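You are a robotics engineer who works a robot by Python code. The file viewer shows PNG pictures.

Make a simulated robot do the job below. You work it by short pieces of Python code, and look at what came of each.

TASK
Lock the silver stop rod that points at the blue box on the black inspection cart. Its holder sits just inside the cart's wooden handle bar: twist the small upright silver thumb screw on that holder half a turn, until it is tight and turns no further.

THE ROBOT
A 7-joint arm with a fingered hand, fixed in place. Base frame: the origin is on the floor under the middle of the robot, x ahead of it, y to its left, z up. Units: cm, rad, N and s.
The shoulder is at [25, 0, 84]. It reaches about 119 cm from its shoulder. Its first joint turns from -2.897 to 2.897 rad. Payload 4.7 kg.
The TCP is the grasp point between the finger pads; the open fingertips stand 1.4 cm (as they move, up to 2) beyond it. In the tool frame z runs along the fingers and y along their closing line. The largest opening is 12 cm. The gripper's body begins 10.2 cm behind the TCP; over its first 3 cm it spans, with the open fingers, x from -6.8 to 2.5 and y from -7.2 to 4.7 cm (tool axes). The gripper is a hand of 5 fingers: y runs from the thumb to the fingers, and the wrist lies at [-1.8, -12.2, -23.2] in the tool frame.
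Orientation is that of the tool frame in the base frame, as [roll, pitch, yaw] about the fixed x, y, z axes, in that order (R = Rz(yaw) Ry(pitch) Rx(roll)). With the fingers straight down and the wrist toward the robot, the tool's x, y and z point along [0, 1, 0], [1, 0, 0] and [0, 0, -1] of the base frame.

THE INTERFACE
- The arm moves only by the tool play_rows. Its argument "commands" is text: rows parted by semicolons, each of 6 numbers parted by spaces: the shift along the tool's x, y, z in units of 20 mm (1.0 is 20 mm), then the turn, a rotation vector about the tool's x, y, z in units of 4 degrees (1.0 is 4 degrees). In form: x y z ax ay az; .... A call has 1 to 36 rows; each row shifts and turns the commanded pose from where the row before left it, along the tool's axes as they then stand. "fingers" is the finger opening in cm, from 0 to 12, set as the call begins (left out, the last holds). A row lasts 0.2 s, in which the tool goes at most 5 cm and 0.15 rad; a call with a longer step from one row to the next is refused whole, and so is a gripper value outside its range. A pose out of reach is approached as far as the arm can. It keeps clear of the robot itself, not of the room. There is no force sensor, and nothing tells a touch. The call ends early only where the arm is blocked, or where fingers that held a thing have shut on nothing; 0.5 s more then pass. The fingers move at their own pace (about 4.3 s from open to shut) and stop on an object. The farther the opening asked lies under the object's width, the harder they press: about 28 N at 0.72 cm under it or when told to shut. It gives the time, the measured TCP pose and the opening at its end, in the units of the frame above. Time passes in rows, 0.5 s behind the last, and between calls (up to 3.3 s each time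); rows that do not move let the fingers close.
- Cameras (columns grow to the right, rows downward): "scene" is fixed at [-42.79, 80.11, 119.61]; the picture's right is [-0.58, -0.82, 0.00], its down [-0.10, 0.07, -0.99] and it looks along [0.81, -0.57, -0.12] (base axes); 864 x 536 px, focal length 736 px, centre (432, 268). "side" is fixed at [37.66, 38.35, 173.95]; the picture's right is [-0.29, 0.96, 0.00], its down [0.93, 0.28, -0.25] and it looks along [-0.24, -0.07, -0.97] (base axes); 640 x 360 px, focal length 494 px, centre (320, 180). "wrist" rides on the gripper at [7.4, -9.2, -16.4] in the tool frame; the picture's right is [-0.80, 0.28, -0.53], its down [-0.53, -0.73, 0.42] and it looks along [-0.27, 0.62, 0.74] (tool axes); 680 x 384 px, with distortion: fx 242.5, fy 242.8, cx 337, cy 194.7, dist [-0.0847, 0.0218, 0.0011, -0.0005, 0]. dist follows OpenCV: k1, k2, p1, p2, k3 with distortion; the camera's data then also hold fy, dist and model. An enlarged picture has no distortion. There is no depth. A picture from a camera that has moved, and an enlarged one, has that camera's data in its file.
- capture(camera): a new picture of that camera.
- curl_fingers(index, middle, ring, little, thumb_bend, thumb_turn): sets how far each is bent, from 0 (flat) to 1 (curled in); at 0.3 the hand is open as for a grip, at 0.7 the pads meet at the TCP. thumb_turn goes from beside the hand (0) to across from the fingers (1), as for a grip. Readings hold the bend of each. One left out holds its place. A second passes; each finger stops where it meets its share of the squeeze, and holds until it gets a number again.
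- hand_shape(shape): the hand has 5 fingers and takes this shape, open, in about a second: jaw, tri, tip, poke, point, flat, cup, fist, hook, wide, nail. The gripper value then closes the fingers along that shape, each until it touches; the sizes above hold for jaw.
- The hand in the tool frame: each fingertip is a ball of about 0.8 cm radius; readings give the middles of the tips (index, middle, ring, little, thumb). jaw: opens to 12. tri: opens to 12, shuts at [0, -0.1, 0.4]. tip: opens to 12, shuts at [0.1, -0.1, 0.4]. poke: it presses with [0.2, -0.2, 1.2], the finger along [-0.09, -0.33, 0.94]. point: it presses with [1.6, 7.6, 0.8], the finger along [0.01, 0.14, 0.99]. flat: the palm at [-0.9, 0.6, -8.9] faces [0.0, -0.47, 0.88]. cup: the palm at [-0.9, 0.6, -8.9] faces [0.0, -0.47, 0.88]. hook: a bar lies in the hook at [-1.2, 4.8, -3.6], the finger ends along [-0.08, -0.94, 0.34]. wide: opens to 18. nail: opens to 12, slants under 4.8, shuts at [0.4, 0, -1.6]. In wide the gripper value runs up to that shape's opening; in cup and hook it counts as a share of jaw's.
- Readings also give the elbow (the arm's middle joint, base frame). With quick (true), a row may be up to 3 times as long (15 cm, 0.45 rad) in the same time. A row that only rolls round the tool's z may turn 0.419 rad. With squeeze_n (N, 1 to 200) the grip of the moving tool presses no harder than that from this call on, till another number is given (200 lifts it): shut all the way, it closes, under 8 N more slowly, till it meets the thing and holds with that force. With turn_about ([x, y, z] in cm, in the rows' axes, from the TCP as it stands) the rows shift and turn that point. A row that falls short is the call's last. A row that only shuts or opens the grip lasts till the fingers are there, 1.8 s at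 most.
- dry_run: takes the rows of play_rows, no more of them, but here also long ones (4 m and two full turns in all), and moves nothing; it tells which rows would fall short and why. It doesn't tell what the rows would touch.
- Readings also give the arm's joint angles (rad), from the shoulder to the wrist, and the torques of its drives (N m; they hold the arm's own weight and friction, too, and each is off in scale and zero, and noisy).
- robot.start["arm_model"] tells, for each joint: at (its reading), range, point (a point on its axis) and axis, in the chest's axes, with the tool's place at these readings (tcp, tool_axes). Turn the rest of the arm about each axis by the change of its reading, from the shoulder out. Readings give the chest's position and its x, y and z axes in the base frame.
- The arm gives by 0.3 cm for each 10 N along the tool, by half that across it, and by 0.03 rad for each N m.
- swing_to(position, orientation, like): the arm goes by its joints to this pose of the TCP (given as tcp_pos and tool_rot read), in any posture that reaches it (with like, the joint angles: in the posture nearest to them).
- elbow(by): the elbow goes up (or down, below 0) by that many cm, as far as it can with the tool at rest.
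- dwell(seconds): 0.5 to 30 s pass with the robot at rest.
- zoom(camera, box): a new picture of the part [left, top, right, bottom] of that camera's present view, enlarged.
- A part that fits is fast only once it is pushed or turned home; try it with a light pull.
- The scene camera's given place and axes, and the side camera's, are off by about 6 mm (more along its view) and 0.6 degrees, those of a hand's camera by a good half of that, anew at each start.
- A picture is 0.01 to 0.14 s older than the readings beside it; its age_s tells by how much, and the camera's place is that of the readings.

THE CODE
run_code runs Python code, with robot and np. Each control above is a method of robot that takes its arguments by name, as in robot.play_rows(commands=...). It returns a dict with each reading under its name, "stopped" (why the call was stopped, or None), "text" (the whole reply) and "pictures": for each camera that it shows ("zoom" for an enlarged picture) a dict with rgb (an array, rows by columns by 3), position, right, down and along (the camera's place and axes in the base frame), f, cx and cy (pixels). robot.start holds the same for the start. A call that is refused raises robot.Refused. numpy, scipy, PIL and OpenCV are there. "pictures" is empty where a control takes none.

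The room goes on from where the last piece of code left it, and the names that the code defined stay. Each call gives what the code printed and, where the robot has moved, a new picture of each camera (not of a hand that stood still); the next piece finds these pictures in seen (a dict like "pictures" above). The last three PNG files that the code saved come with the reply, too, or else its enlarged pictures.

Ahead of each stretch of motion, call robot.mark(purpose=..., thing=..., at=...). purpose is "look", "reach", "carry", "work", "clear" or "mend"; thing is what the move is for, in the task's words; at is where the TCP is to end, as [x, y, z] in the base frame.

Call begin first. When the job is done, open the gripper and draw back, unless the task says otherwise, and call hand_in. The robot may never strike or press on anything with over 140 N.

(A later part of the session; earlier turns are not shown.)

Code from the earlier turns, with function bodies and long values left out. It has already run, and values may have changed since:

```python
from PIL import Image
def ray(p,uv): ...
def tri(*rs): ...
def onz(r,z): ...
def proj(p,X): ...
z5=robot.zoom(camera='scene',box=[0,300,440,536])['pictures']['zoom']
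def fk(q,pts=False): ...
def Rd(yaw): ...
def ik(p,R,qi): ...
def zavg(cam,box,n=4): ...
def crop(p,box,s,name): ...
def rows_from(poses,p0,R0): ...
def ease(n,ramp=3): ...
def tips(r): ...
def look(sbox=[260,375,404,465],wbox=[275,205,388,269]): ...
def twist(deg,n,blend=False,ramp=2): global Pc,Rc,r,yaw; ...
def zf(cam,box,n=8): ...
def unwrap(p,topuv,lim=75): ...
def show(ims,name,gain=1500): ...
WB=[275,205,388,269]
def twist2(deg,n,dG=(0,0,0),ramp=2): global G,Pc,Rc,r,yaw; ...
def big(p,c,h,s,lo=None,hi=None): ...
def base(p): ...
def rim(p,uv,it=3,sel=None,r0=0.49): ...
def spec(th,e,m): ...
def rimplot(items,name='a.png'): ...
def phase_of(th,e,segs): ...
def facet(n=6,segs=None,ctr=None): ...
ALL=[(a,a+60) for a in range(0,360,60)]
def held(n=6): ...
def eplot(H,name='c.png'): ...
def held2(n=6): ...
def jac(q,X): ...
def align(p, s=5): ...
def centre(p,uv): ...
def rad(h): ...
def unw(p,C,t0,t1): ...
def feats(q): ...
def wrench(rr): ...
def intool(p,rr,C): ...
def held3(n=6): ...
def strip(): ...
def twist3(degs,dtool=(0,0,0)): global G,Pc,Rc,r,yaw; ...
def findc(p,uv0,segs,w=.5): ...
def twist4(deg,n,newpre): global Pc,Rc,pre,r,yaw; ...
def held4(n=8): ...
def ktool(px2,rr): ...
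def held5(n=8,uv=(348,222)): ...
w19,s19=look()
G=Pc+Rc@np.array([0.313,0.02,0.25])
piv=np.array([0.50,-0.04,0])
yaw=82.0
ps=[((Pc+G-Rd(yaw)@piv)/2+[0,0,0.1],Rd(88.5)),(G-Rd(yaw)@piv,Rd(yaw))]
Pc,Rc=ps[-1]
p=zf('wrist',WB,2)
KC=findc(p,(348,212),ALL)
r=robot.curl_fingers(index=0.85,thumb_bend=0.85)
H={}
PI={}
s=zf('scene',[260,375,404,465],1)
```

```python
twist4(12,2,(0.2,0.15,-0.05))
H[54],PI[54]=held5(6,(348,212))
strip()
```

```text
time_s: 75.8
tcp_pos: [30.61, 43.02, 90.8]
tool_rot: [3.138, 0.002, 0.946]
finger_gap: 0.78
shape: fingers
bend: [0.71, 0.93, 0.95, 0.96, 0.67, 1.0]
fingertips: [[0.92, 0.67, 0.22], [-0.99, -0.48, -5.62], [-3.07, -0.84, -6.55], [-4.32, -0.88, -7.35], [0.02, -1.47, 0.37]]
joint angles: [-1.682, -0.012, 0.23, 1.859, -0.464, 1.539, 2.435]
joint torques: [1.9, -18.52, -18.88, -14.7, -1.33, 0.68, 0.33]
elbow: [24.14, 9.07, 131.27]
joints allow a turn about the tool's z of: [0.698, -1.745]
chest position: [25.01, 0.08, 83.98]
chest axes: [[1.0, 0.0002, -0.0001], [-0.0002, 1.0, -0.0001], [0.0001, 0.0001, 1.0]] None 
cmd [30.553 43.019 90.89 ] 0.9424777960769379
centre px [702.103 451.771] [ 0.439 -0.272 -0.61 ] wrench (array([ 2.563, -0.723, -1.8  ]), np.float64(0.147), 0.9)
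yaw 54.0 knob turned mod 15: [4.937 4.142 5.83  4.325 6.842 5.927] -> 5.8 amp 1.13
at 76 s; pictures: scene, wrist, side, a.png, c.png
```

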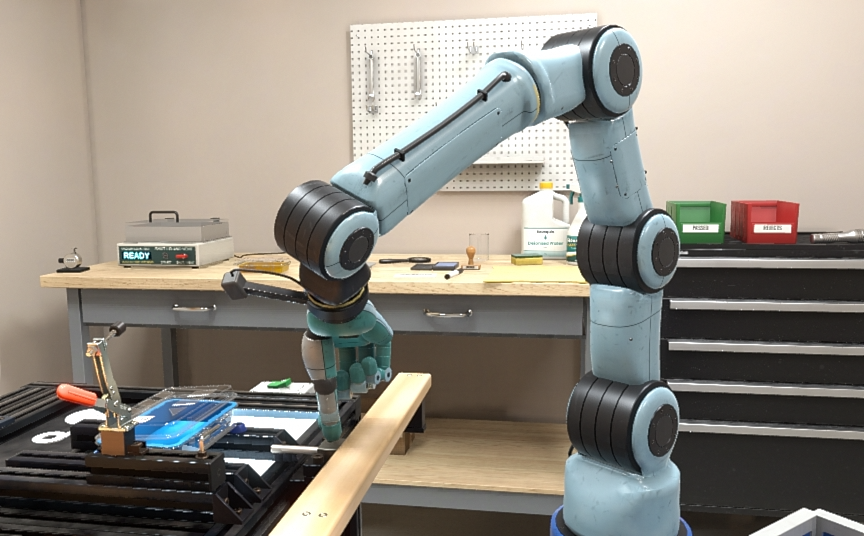

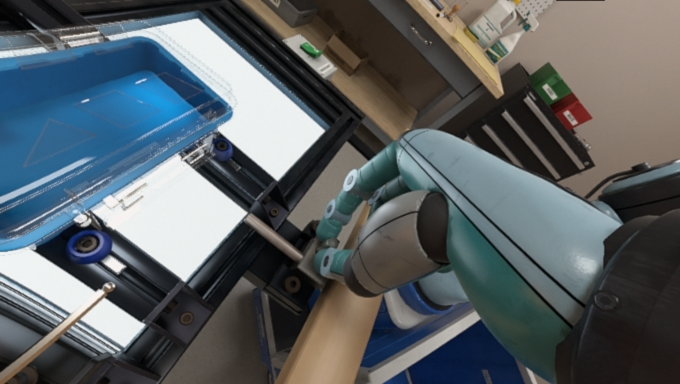

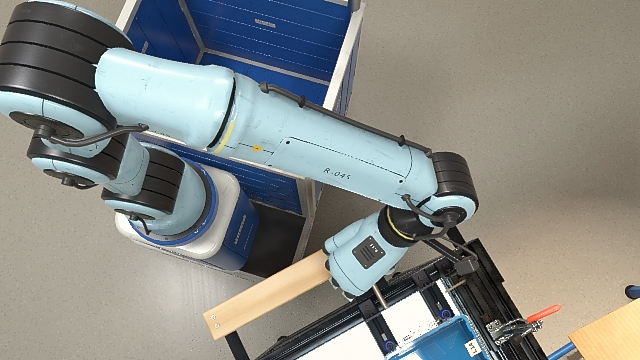

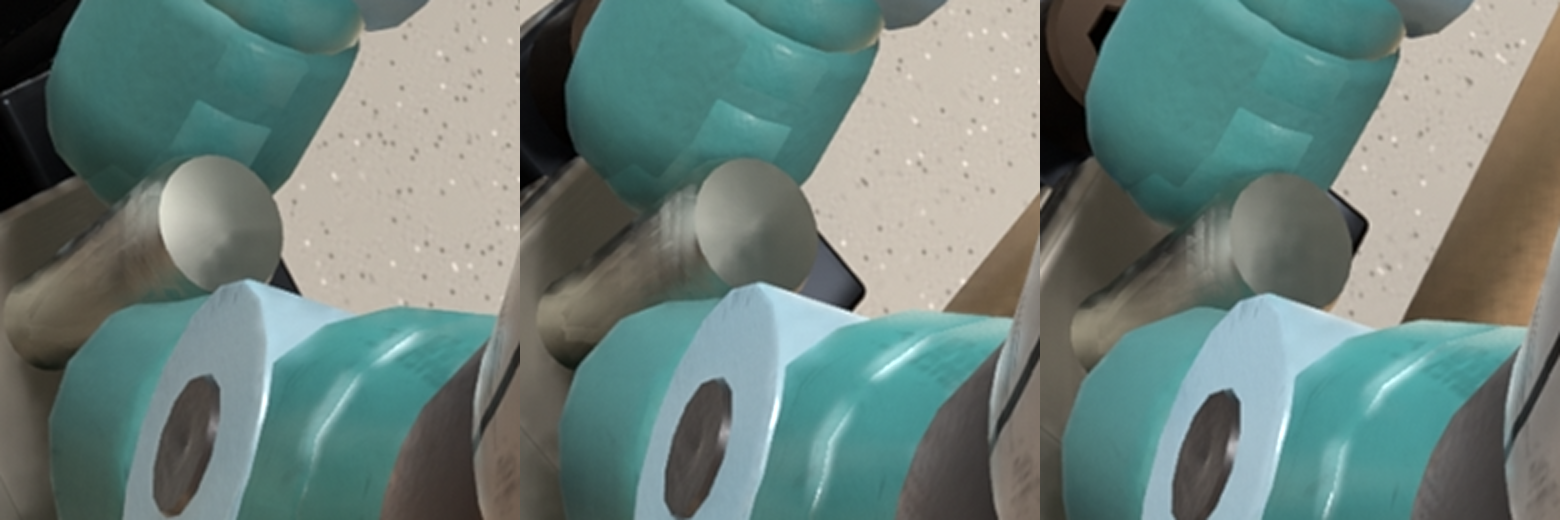

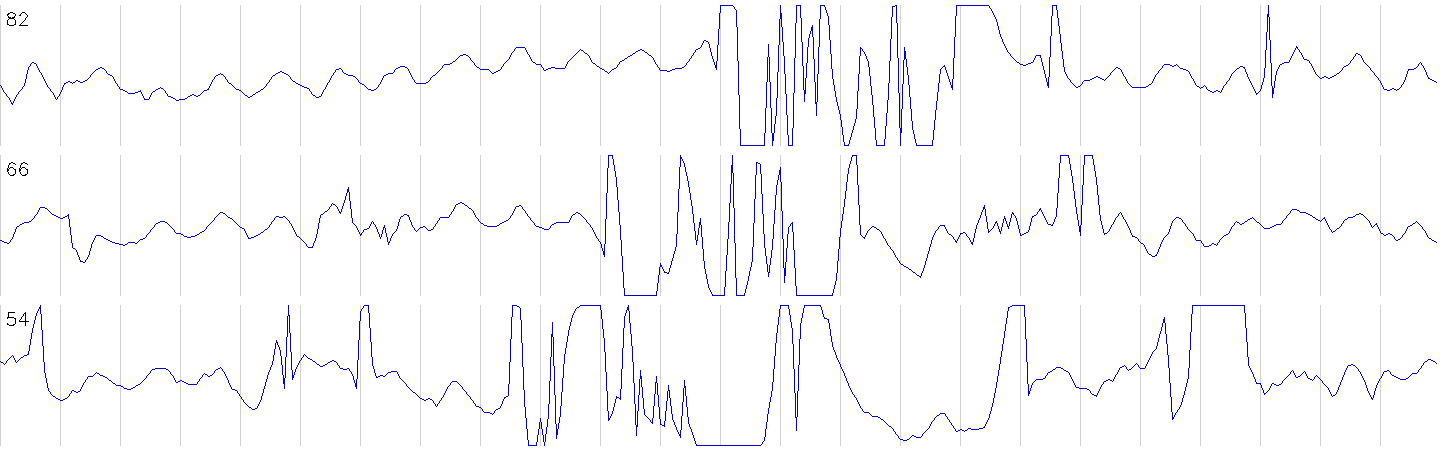

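```python
Gn=np.array([30.57,43.45,90.98]);piv=np.array([0.05,-0.05,0.0]);pre=np.zeros(3)
robot.mark(purpose='mend',thing='silver thumb screw on the stop rod holder',at=Gn.tolist())
ps=[(Pc,Rc)]
Pe=Gn-Rd(88)@piv
for s in ease(8,2):
    R=Rd(yaw+(88-yaw)*s);ps.append((Pc+(Pe-Pc)*min(1,2*s),R))
r=robot.play_rows(commands=rows_from(ps,Pc,Rc),fingers=1.7);Pc,Rc=ps[-1];yaw=88.0;G=Gn;print(r['text'],Pc)
print(wrench(r))
w20,s20=look()
KC=findc(w20,(365,230),ALL);k=ktool(2*proj(w20,KC),r);print(2*proj(w20,KC),k);_=facet(6,segs=ALL)
```

```text
time_s: 78.1
tcp_pos: [30.66, 43.51, 91.1]
tool_rot: [-3.142, 0.004, 1.535]
finger_gap: 1.67
shape: tip
bend: [0.63, 0.93, 0.95, 0.96, 0.65, 1.0]
fingertips: [[0.13, 1.72, 0.47], [-0.99, -0.48, -5.62], [-3.07, -0.84, -6.55], [-4.31, -0.95, -7.41], [0.0, -1.77, 0.47]]
joint angles: [-1.728, -0.15, 0.248, 1.99, -0.667, 1.274, 2.035]
joint torques: [1.38, -14.86, -16.95, -13.54, -1.03, 0.56, 0.06]
elbow: [24.83, 3.05, 131.69]
joints allow a turn about the tool's z of: [1.396, -1.222]
chest position: [25.02, 0.08, 83.98]
chest axes: [[1.0, 0.0, -0.0001], [0.0, 1.0, -0.0001], [0.0001, 0.0001, 1.0]] [30.618 43.398 90.98 ]
(array([-0.218, -0.778, -1.128]), np.float64(-0.033), 3.8)
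wrist x2 [747.773 491.536] [746.393 302.047] [615.155 744.336]
scene x3 [594.32  527.058] [460.285 562.038] [710.533 716.039]
[738.651 469.242] [ 0.013 -0.073 -0.31 ]
yaw 88.0 knob turned mod 15: [5.313 5.208 5.313 5.339 5.021 5.265] -> 5.3 amp 1.56
at 78 s; pictures: scene, wrist, side, a.png, b.png
```

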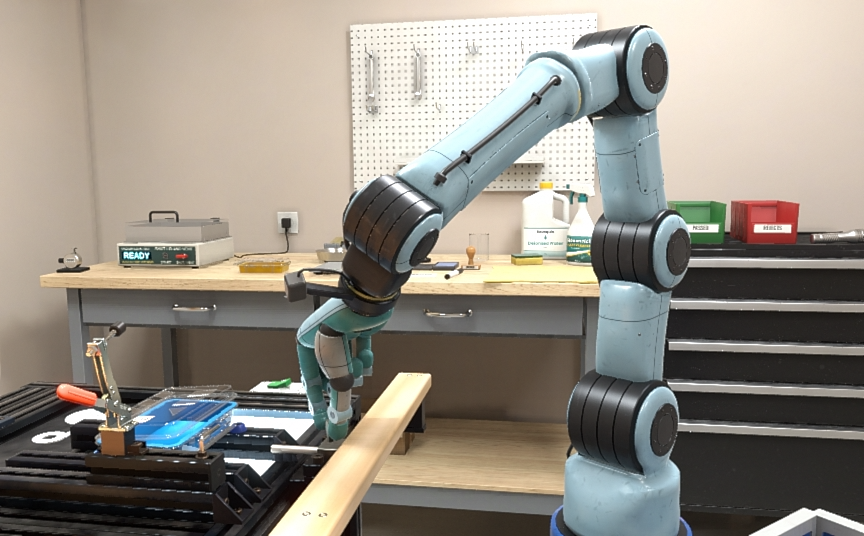

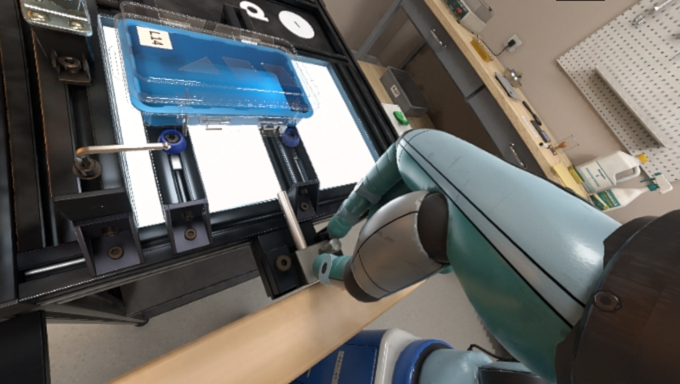

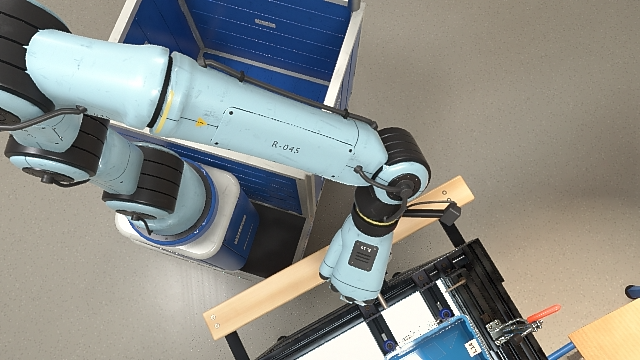

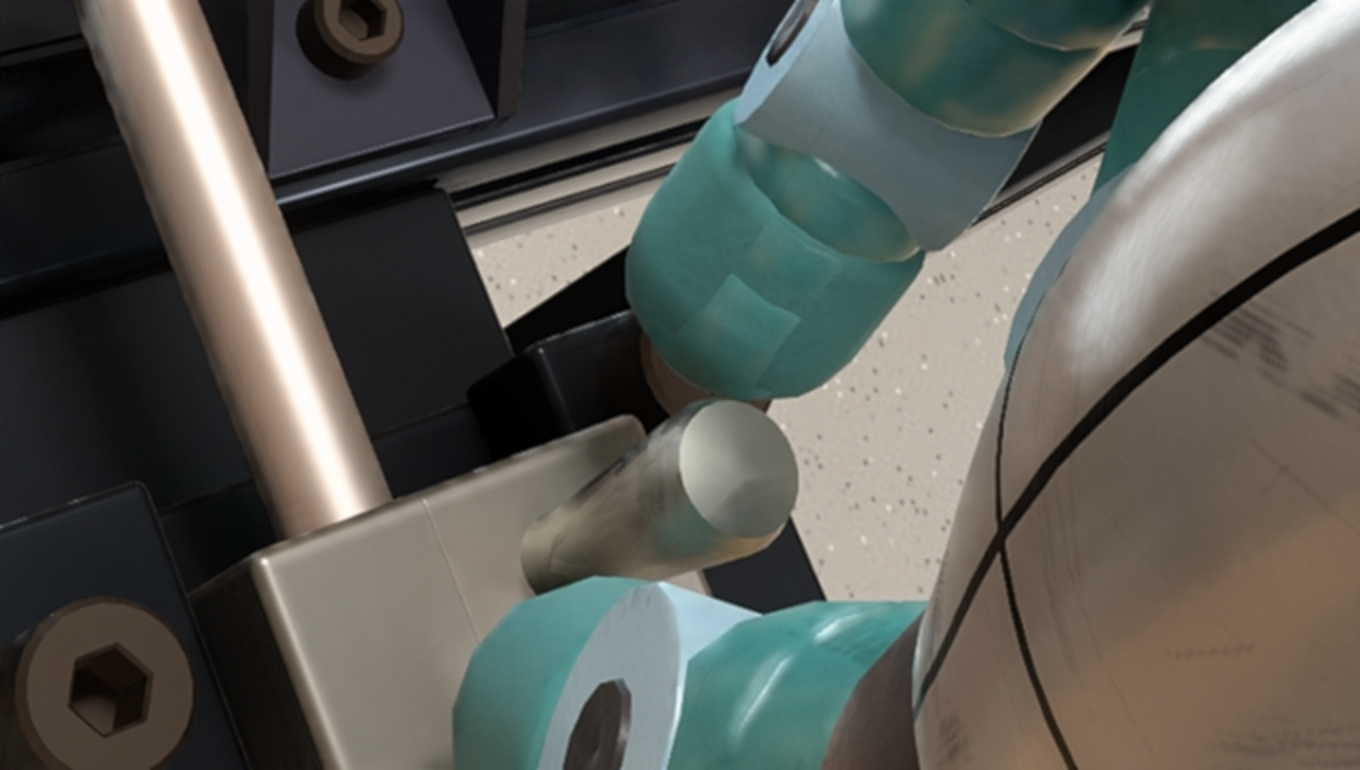

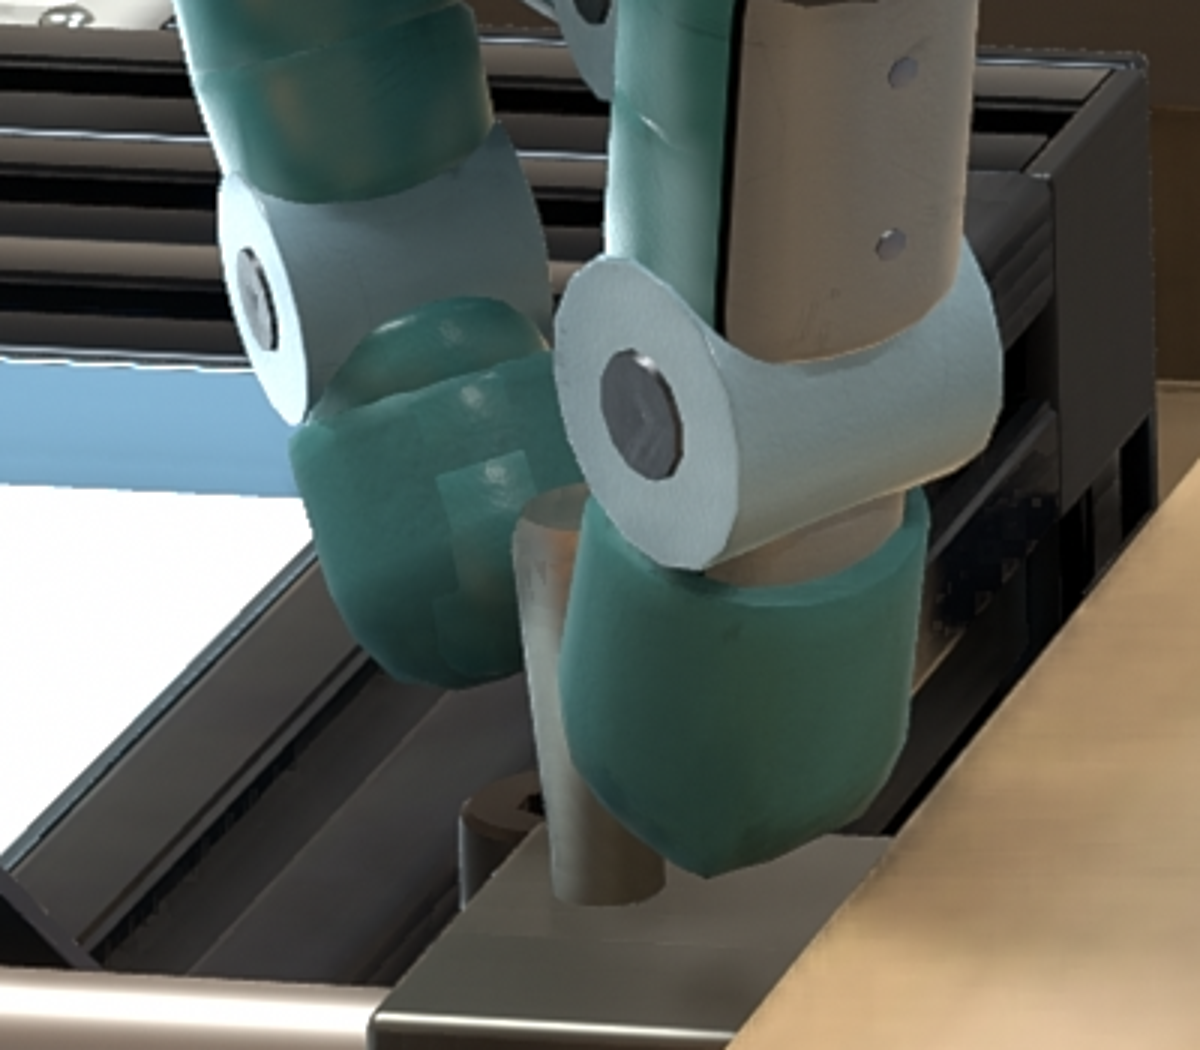

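```python
piv=np.array([0.10,-0.05,0.0])
robot.mark(purpose='work',thing='silver thumb screw on the stop rod holder',at=G.tolist())
ps=[(G-Rc@piv,Rc)]*5
r=robot.play_rows(commands=rows_from(ps,Pc,Rc),fingers=0);Pc,Rc=ps[-1];print(r['fingertips'],r['finger_gap'])
def held6(n=8):
    p=zf('wrist',WB,3);segs=[(yaw-50,yaw-10),(yaw-10,yaw+30),(yaw+185,yaw+245)]
    C=findc(p,(367,233),segs);print('centre px',2*proj(p,C),ktool(2*proj(p,C),r),'wrench',wrench(r))
    return facet(n,segs=segs,ctr=C),p
H={};PI={}
H[88],PI[88]=held6(4)
twist4(24,8,(0,0,0))
H[64],PI[64]=held6()
strip()
```

```text
[[0.16, 0.93, 0.51], [-1.02, -0.3, -6.95], [-3.01, -0.56, -7.76], [-4.41, -0.69, -8.37], [-0.06, -1.1, 0.32]] 0.4
centre px [743.582 448.976] [ 0.101 -0.018 -0.48 ] wrench (array([ 0.007,  1.614, -3.373]), np.float64(0.092), 2.0)
yaw 88.0 knob turned mod 15: [5.115 5.474 5.343 5.768] -> 5.4 amp 1.65
time_s: 82.6
tcp_pos: [30.47, 43.62, 90.92]
tool_rot: [3.137, -0.001, 1.122]
finger_gap: 0.4
shape: tip
bend: [0.69, 1.0, 1.0, 1.0, 0.69, 1.0]
fingertips: [[0.15, 0.95, 0.39], [-1.02, -0.3, -6.95], [-2.98, -0.46, -7.88], [-4.41, -0.69, -8.37], [-0.31, -1.05, 0.36]]
joint angles: [-1.703, -0.047, 0.246, 1.88, -0.532, 1.473, 2.32]
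joint torques: [1.17, -18.7, -18.79, -13.76, -0.84, 1.42, 0.13]
elbow: [24.07, 7.42, 131.23]
joints allow a turn about the tool's z of: [0.873, -1.571]
chest position: [25.02, 0.09, 83.98]
chest axes: [[1.0, -0.0001, -0.0001], [0.0001, 1.0, -0.0002], [0.0001, 0.0002, 1.0]] None 
cmd [30.571 43.338 90.98 ] 1.117010721276371
centre px [759.739 458.374] [-0.029 -0.022 -0.49 ] wrench (array([-1.61 , -0.542, -3.313]), np.float64(0.1), 1.6)
yaw 64.0 knob turned mod 15: [4.144 5.425 5.179 5.128 4.99  5.378 4.846 5.47 ] -> 5.1 amp 0.96
at 83 s; pictures: scene, wrist, side, a.png, c.png
```

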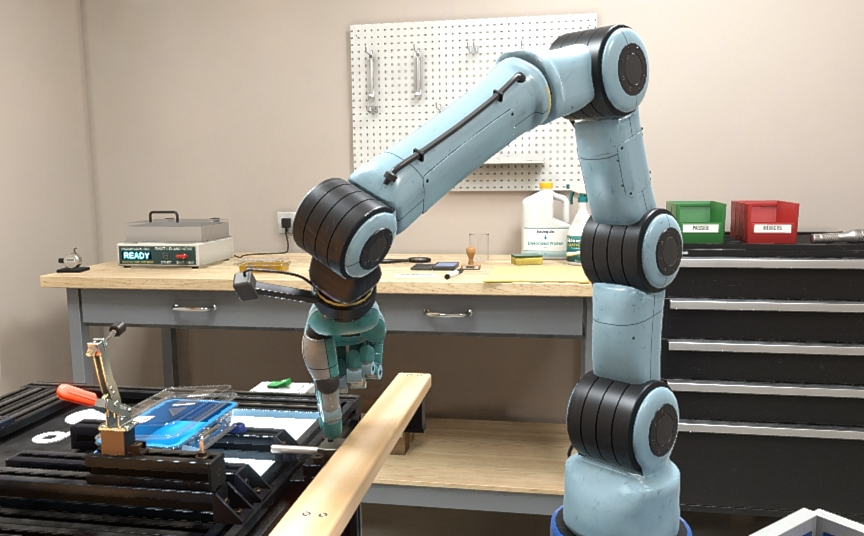

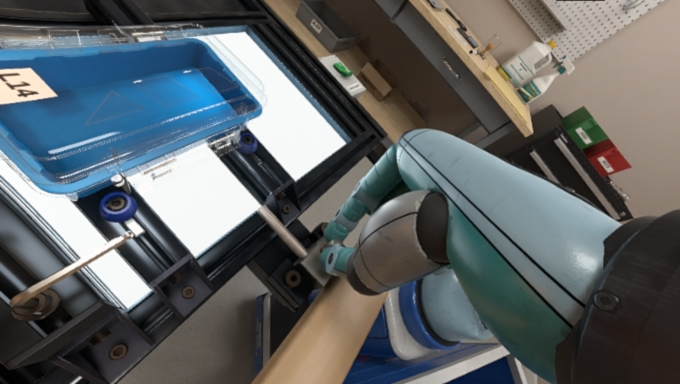

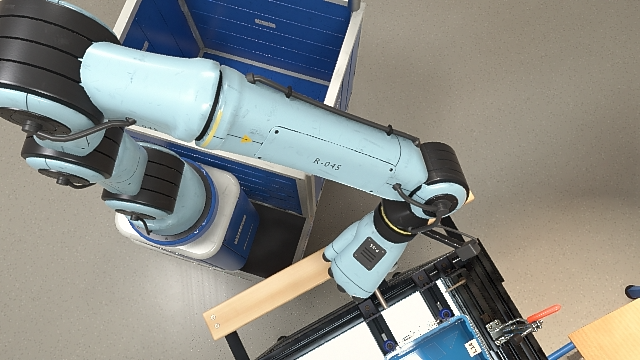

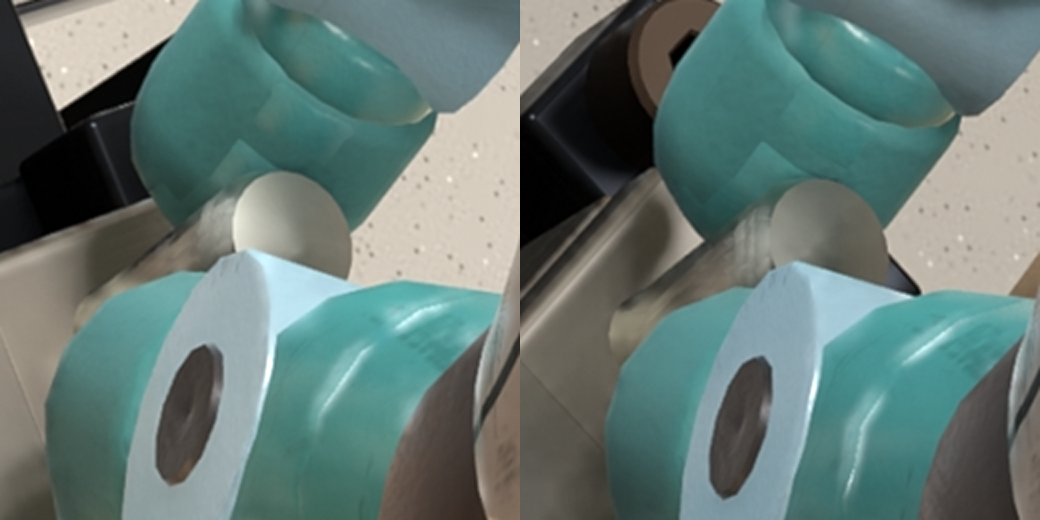

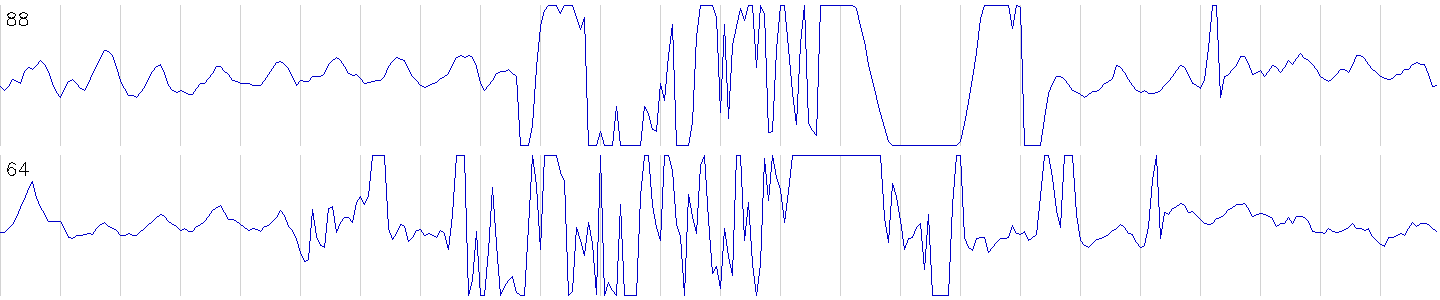

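```python
twist4(17,3,(0.05,0,-0.03))
H[47],PI[47]=held6()
strip()
```

```text
time_s: 83.7
tcp_pos: [30.56, 43.35, 90.95]
tool_rot: [3.139, 0.002, 0.828]
finger_gap: 0.38
shape: tip
bend: [0.69, 1.0, 1.0, 1.0, 0.69, 1.0]
fingertips: [[0.36, 0.91, 0.41], [-1.02, -0.3, -6.95], [-2.98, -0.46, -7.88], [-4.41, -0.69, -8.37], [-0.31, -1.06, 0.31]]
joint angles: [-1.663, 0.016, 0.241, 1.81, -0.417, 1.588, 2.51]
joint torques: [1.58, -20.4, -19.49, -14.05, -0.86, 1.47, 0.2]
elbow: [23.99, 10.82, 130.96]
joints allow a turn about the tool's z of: [0.698, -1.92]
chest position: [25.02, 0.09, 83.98]
chest axes: [[1.0, 0.0, -0.0001], [0.0, 1.0, -0.0002], [0.0001, 0.0002, 1.0]] None 
cmd [30.572 43.379 91.01 ] 0.8203047484373349
centre px [750.277 456.859] [ 0.027 -0.032 -0.46 ] wrench (array([-0.42 , -0.132, -3.164]), np.float64(0.122), 1.3)
yaw 47.0 knob turned mod 15: [4.013 5.973 6.312 4.461 6.243 4.289 4.168 5.273] -> 5.5 amp 1.52
at 84 s; pictures: scene, wrist, side, a.png, c.png
```

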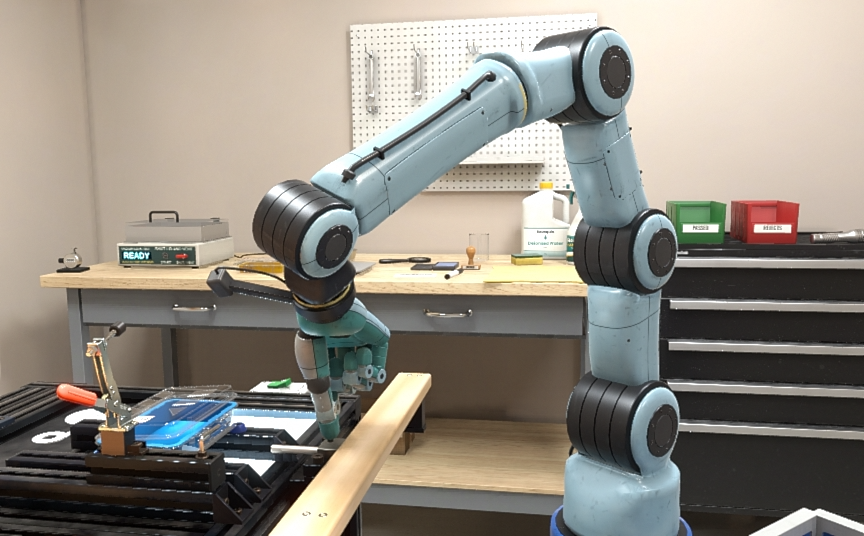

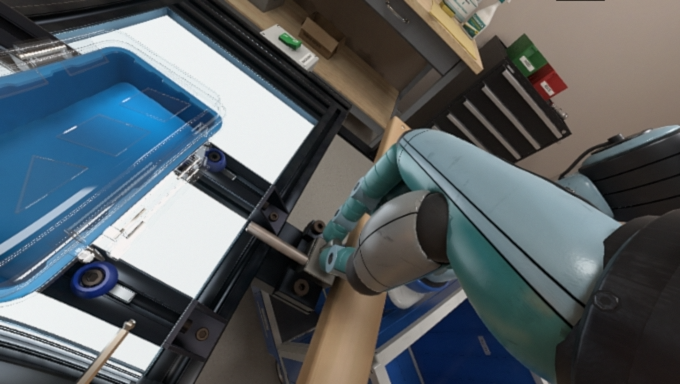

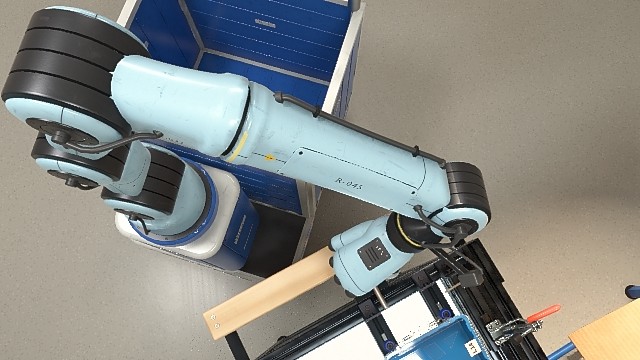

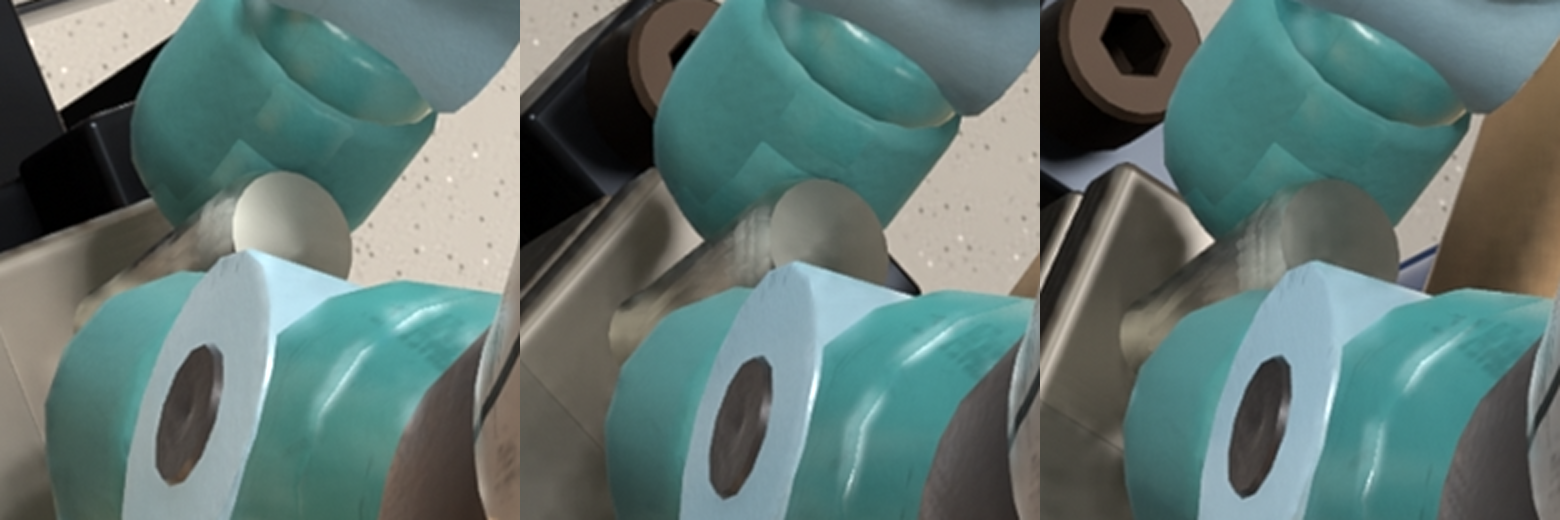

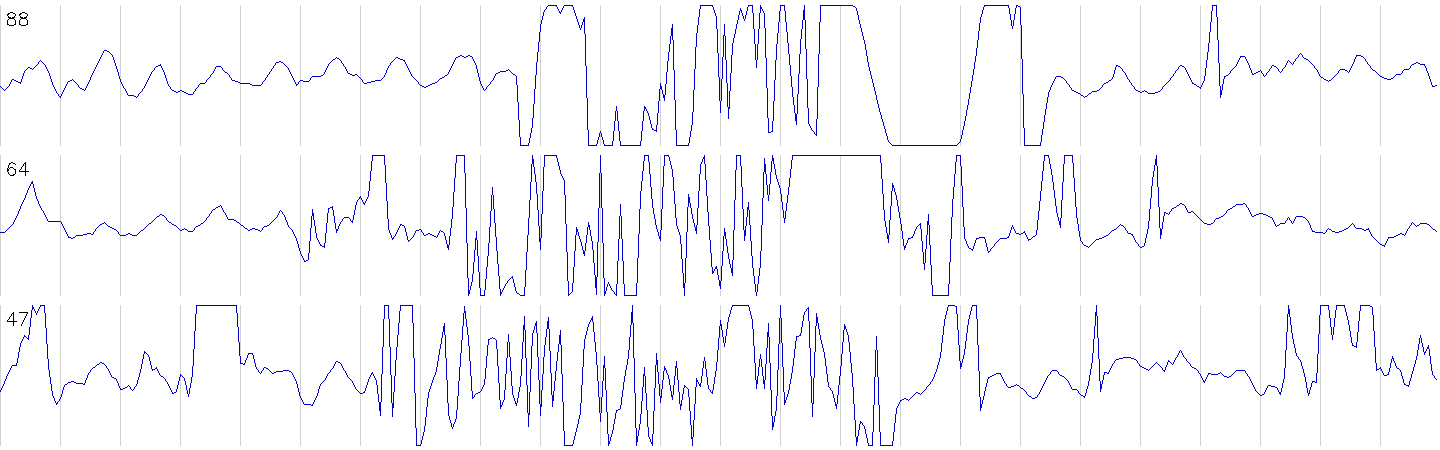

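```python
twist4(24,3,(0.17,0,-0.15))
H[23],PI[23]=held6()
strip()
```

```text
time_s: 85.0
tcp_pos: [30.35, 43.35, 91.0]
tool_rot: [3.138, 0.003, 0.407]
finger_gap: 0.38
shape: tip
bend: [0.69, 1.0, 1.0, 1.0, 0.69, 1.0]
fingertips: [[0.11, 0.99, 0.39], [-1.02, -0.3, -6.95], [-2.98, -0.46, -7.88], [-4.41, -0.69, -8.37], [-0.26, -1.0, 0.33]]
joint angles: [-1.588, 0.082, 0.234, 1.73, -0.23, 1.705, 2.794]
joint torques: [4.73, -23.13, -22.41, -17.02, -2.93, 0.74, 0.75]
elbow: [24.63, 13.76, 130.06]
joints allow a turn about the tool's z of: [0.175, -2.269]
chest position: [24.99, 0.08, 83.99]
chest axes: [[1.0, 0.0002, 0.0001], [-0.0002, 1.0, -0.0001], [-0.0001, 0.0001, 1.0]] None 
cmd [30.654 43.431 91.13 ] 0.4014257279586958
centre px [727.32  449.108] [ 0.184 -0.042 -0.41 ] wrench (array([ 9.512, -2.028, -6.204]), np.float64(0.254), 1.4)
yaw 23.0 knob turned mod 15: [ 0.049 14.24  14.537 14.751  0.038  0.22   0.678  0.695] -> 0.1 amp 1.49
at 85 s; pictures: scene, wrist, side, a.png, c.png
```

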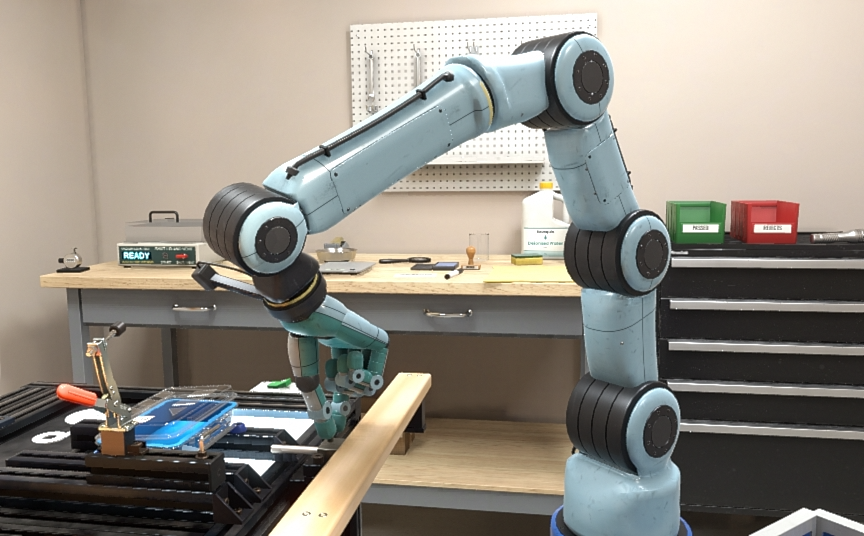

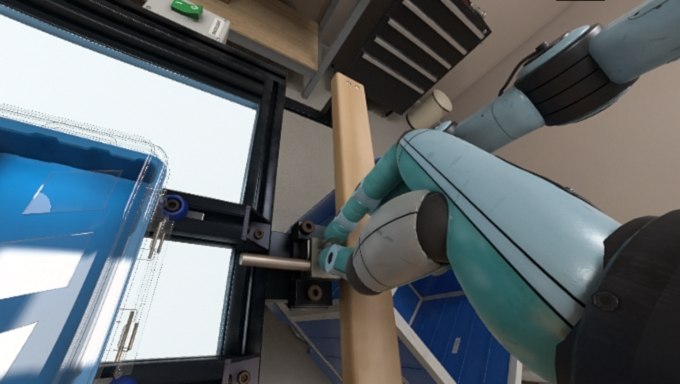

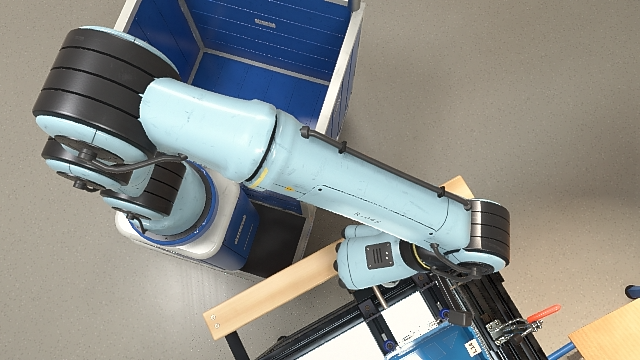

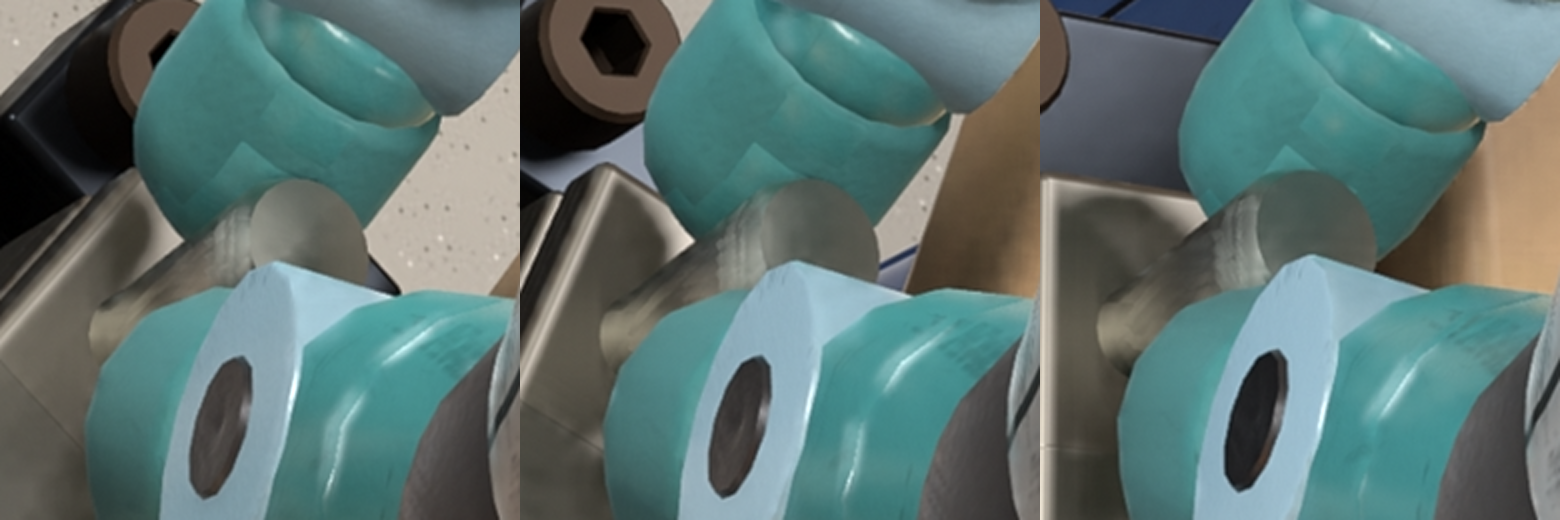

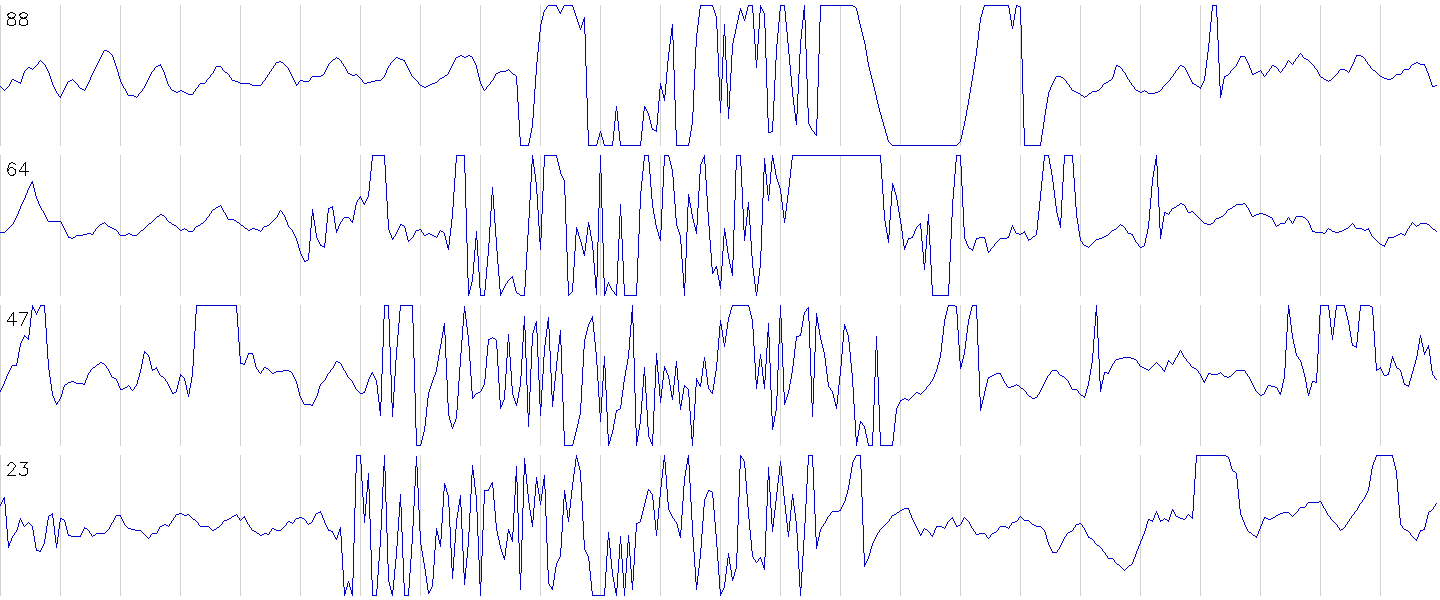

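```python
twist4(11,2,(0.45,0.05,-0.15))
H[12],PI[12]=held6()
strip()
```

```text
time_s: 85.9
tcp_pos: [30.54, 43.5, 90.83]
tool_rot: [3.139, 0.002, 0.22]
finger_gap: 0.38
shape: tip
bend: [0.69, 1.0, 1.0, 1.0, 0.69, 1.0]
fingertips: [[0.11, 0.99, 0.39], [-1.02, -0.3, -6.95], [-2.98, -0.46, -7.88], [-4.41, -0.69, -8.37], [-0.31, -1.01, 0.33]]
joint angles: [-1.55, 0.105, 0.23, 1.703, -0.145, 1.737, 2.923]
joint torques: [6.63, -24.48, -21.68, -15.86, -3.57, 1.37, 0.92]
elbow: [25.38, 14.72, 129.9]
joints allow a turn about the tool's z of: [0.0, -2.443]
chest position: [24.99, 0.09, 83.99]
chest axes: [[1.0, 0.0002, 0.0002], [-0.0002, 1.0, -0.0002], [-0.0002, 0.0002, 1.0]] None 
cmd [30.933 43.425 91.13 ] 0.20943951023931956
centre px [738.547 454.427] [ 0.169 -0.131 -0.58 ] wrench (array([12.124, -0.055, -6.003]), np.float64(0.29), 0.9)
yaw 12.0 knob turned mod 15: [ 0.389 14.143 14.668  0.508  0.025 14.769 14.61   0.093] -> 0.2 amp 1.52
at 86 s; pictures: scene, wrist, side, a.png, c.png
```

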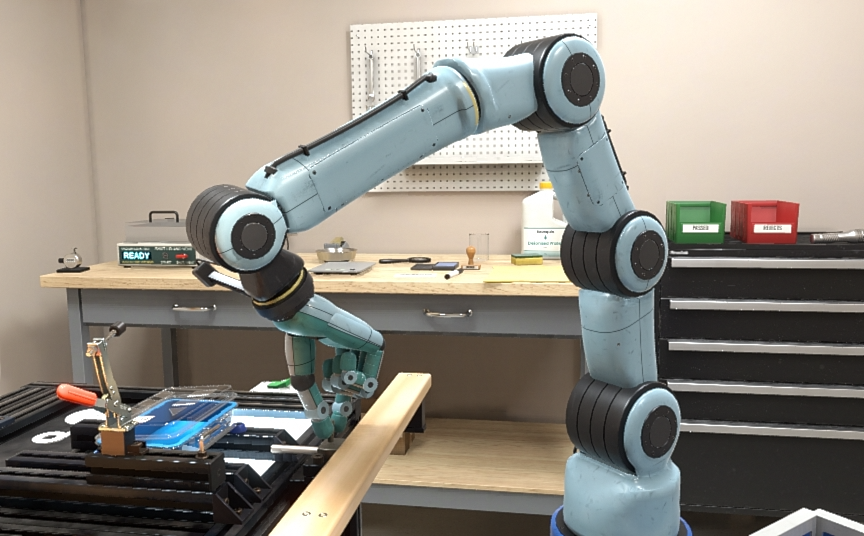

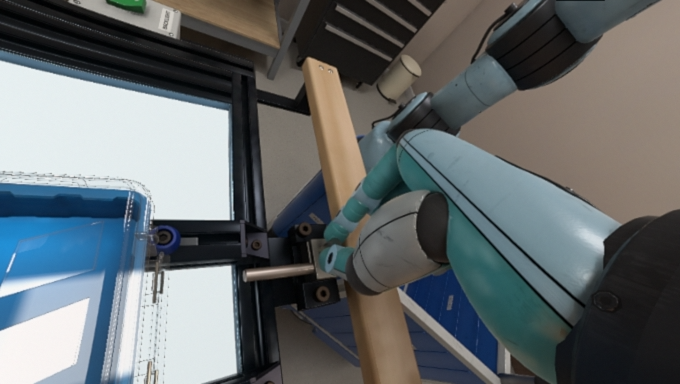

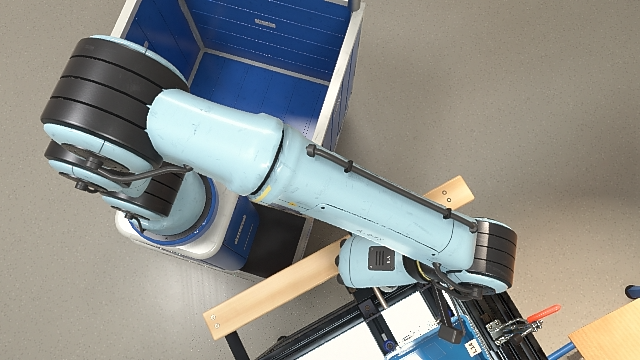

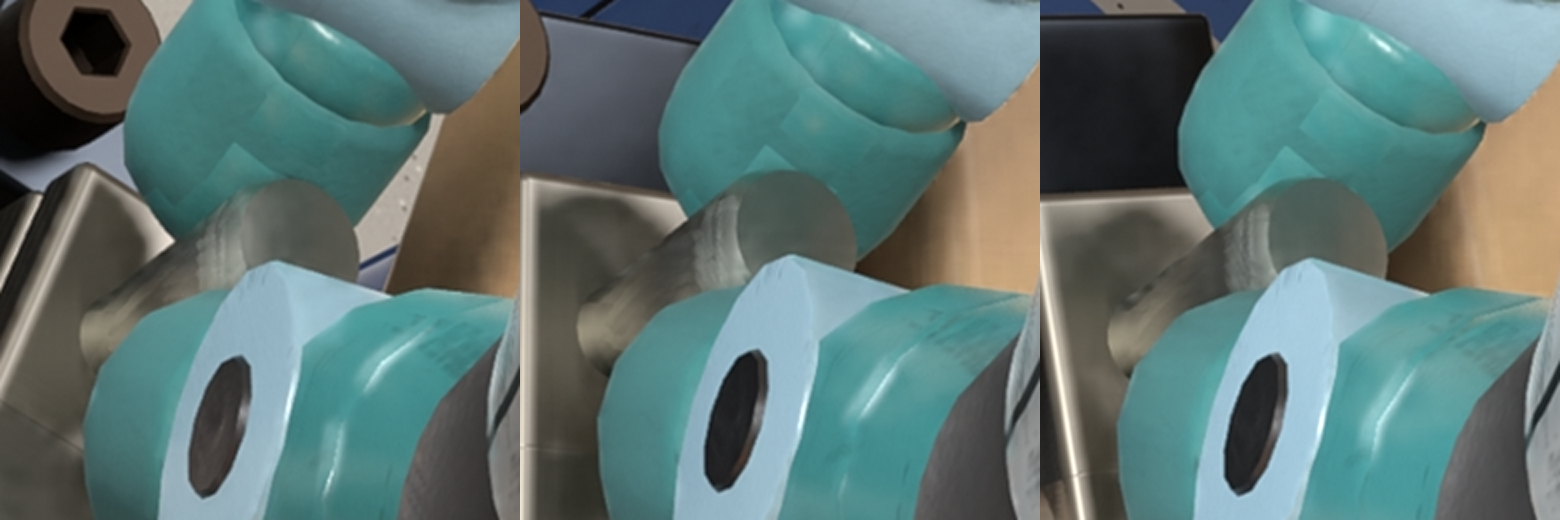

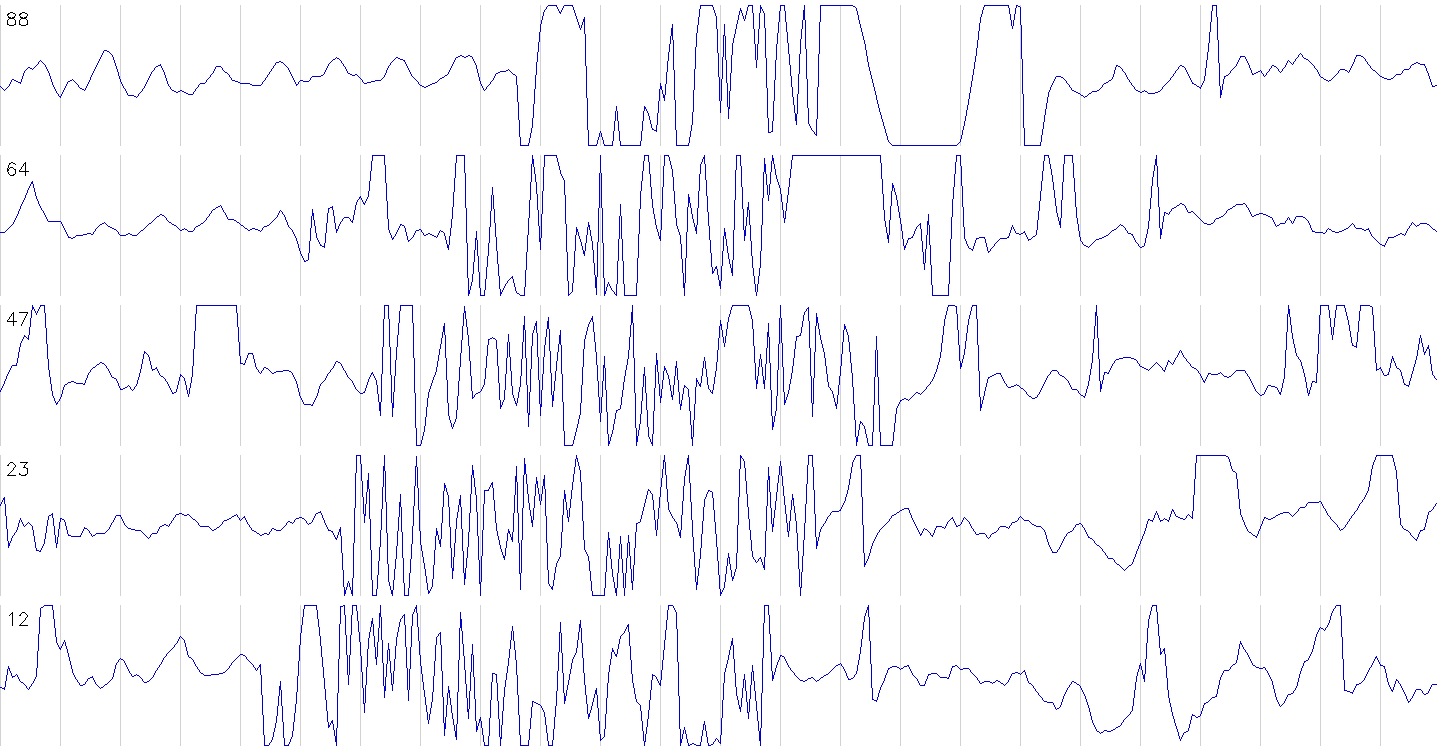

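```python
Pe=np.array([27.0,41.0,107.0])
robot.mark(purpose='clear',thing='silver thumb screw on the stop rod holder',at=Pe.tolist())
P1=Pc+Rc@np.array([-0.4,0,0])
ps=[(Pc,Rc),((Pc+P1)/2,Rc),(P1,Rc),(P1,Rc)]
for s in ease(12,3):
    p=P1+(Pe-P1)*s**3;p[2]=P1[2]+(Pe[2]-P1[2])*s;ps.append((p,Rd(yaw+15*s**2)))
r=robot.play_rows(commands=rows_from(ps,Pc,Rc),fingers=9);Pc,Rc=ps[-1];yaw+=15;print(r['text'])
wf=zf('wrist',[250,250,363,314],3)
KC=findc(wf,proj(wf,[30.62,43.58,91.47]),ALL);print(KC,proj(wf,KC));_=facet(8,segs=ALL)
sf=robot.zoom(camera='scene',box=[0,300,440,536])['pictures']['zoom']
Image.fromarray(np.vstack([z5['rgb'],sf['rgb']])).save('a.png');Image.fromarray(wf['rgb']).save('b.png')
```

```text
time_s: 91.7
tcp_pos: [27.07, 41.0, 106.81]
tool_rot: [-3.134, -0.001, 0.474]
finger_gap: 9.14
shape: tip
bend: [0.4, 0.93, 0.95, 0.97, 0.39, 0.99]
fingertips: [[0.01, 5.28, 0.47], [-1.03, -0.48, -5.54], [-2.94, -0.88, -6.66], [-4.25, -0.98, -7.4], [-0.07, -5.58, 0.5]]
joint angles: [-1.672, 0.136, -0.127, 1.714, -0.246, 2.011, 2.728]
joint torques: [0.89, -18.48, -15.52, -13.49, -0.49, 1.29, 0.16]
elbow: [24.31, 7.73, 132.4]
joints allow a turn about the tool's z of: [0.0, -5.236]
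chest position: [25.02, 0.08, 83.98]
chest axes: [[1.0, 0.0, -0.0001], [0.0, 1.0, -0.0001], [0.0001, 0.0001, 1.0]]
[30.745 43.131 91.47 ] [-21.801  78.546]
yaw 27.0 knob turned mod 15: [ 9.616  8.514  0.999  2.305 10.216  7.177  3.279 14.172] -> 13.3 amp 0.39
at 92 s; pictures: scene, wrist, side, a.png, b.png
```

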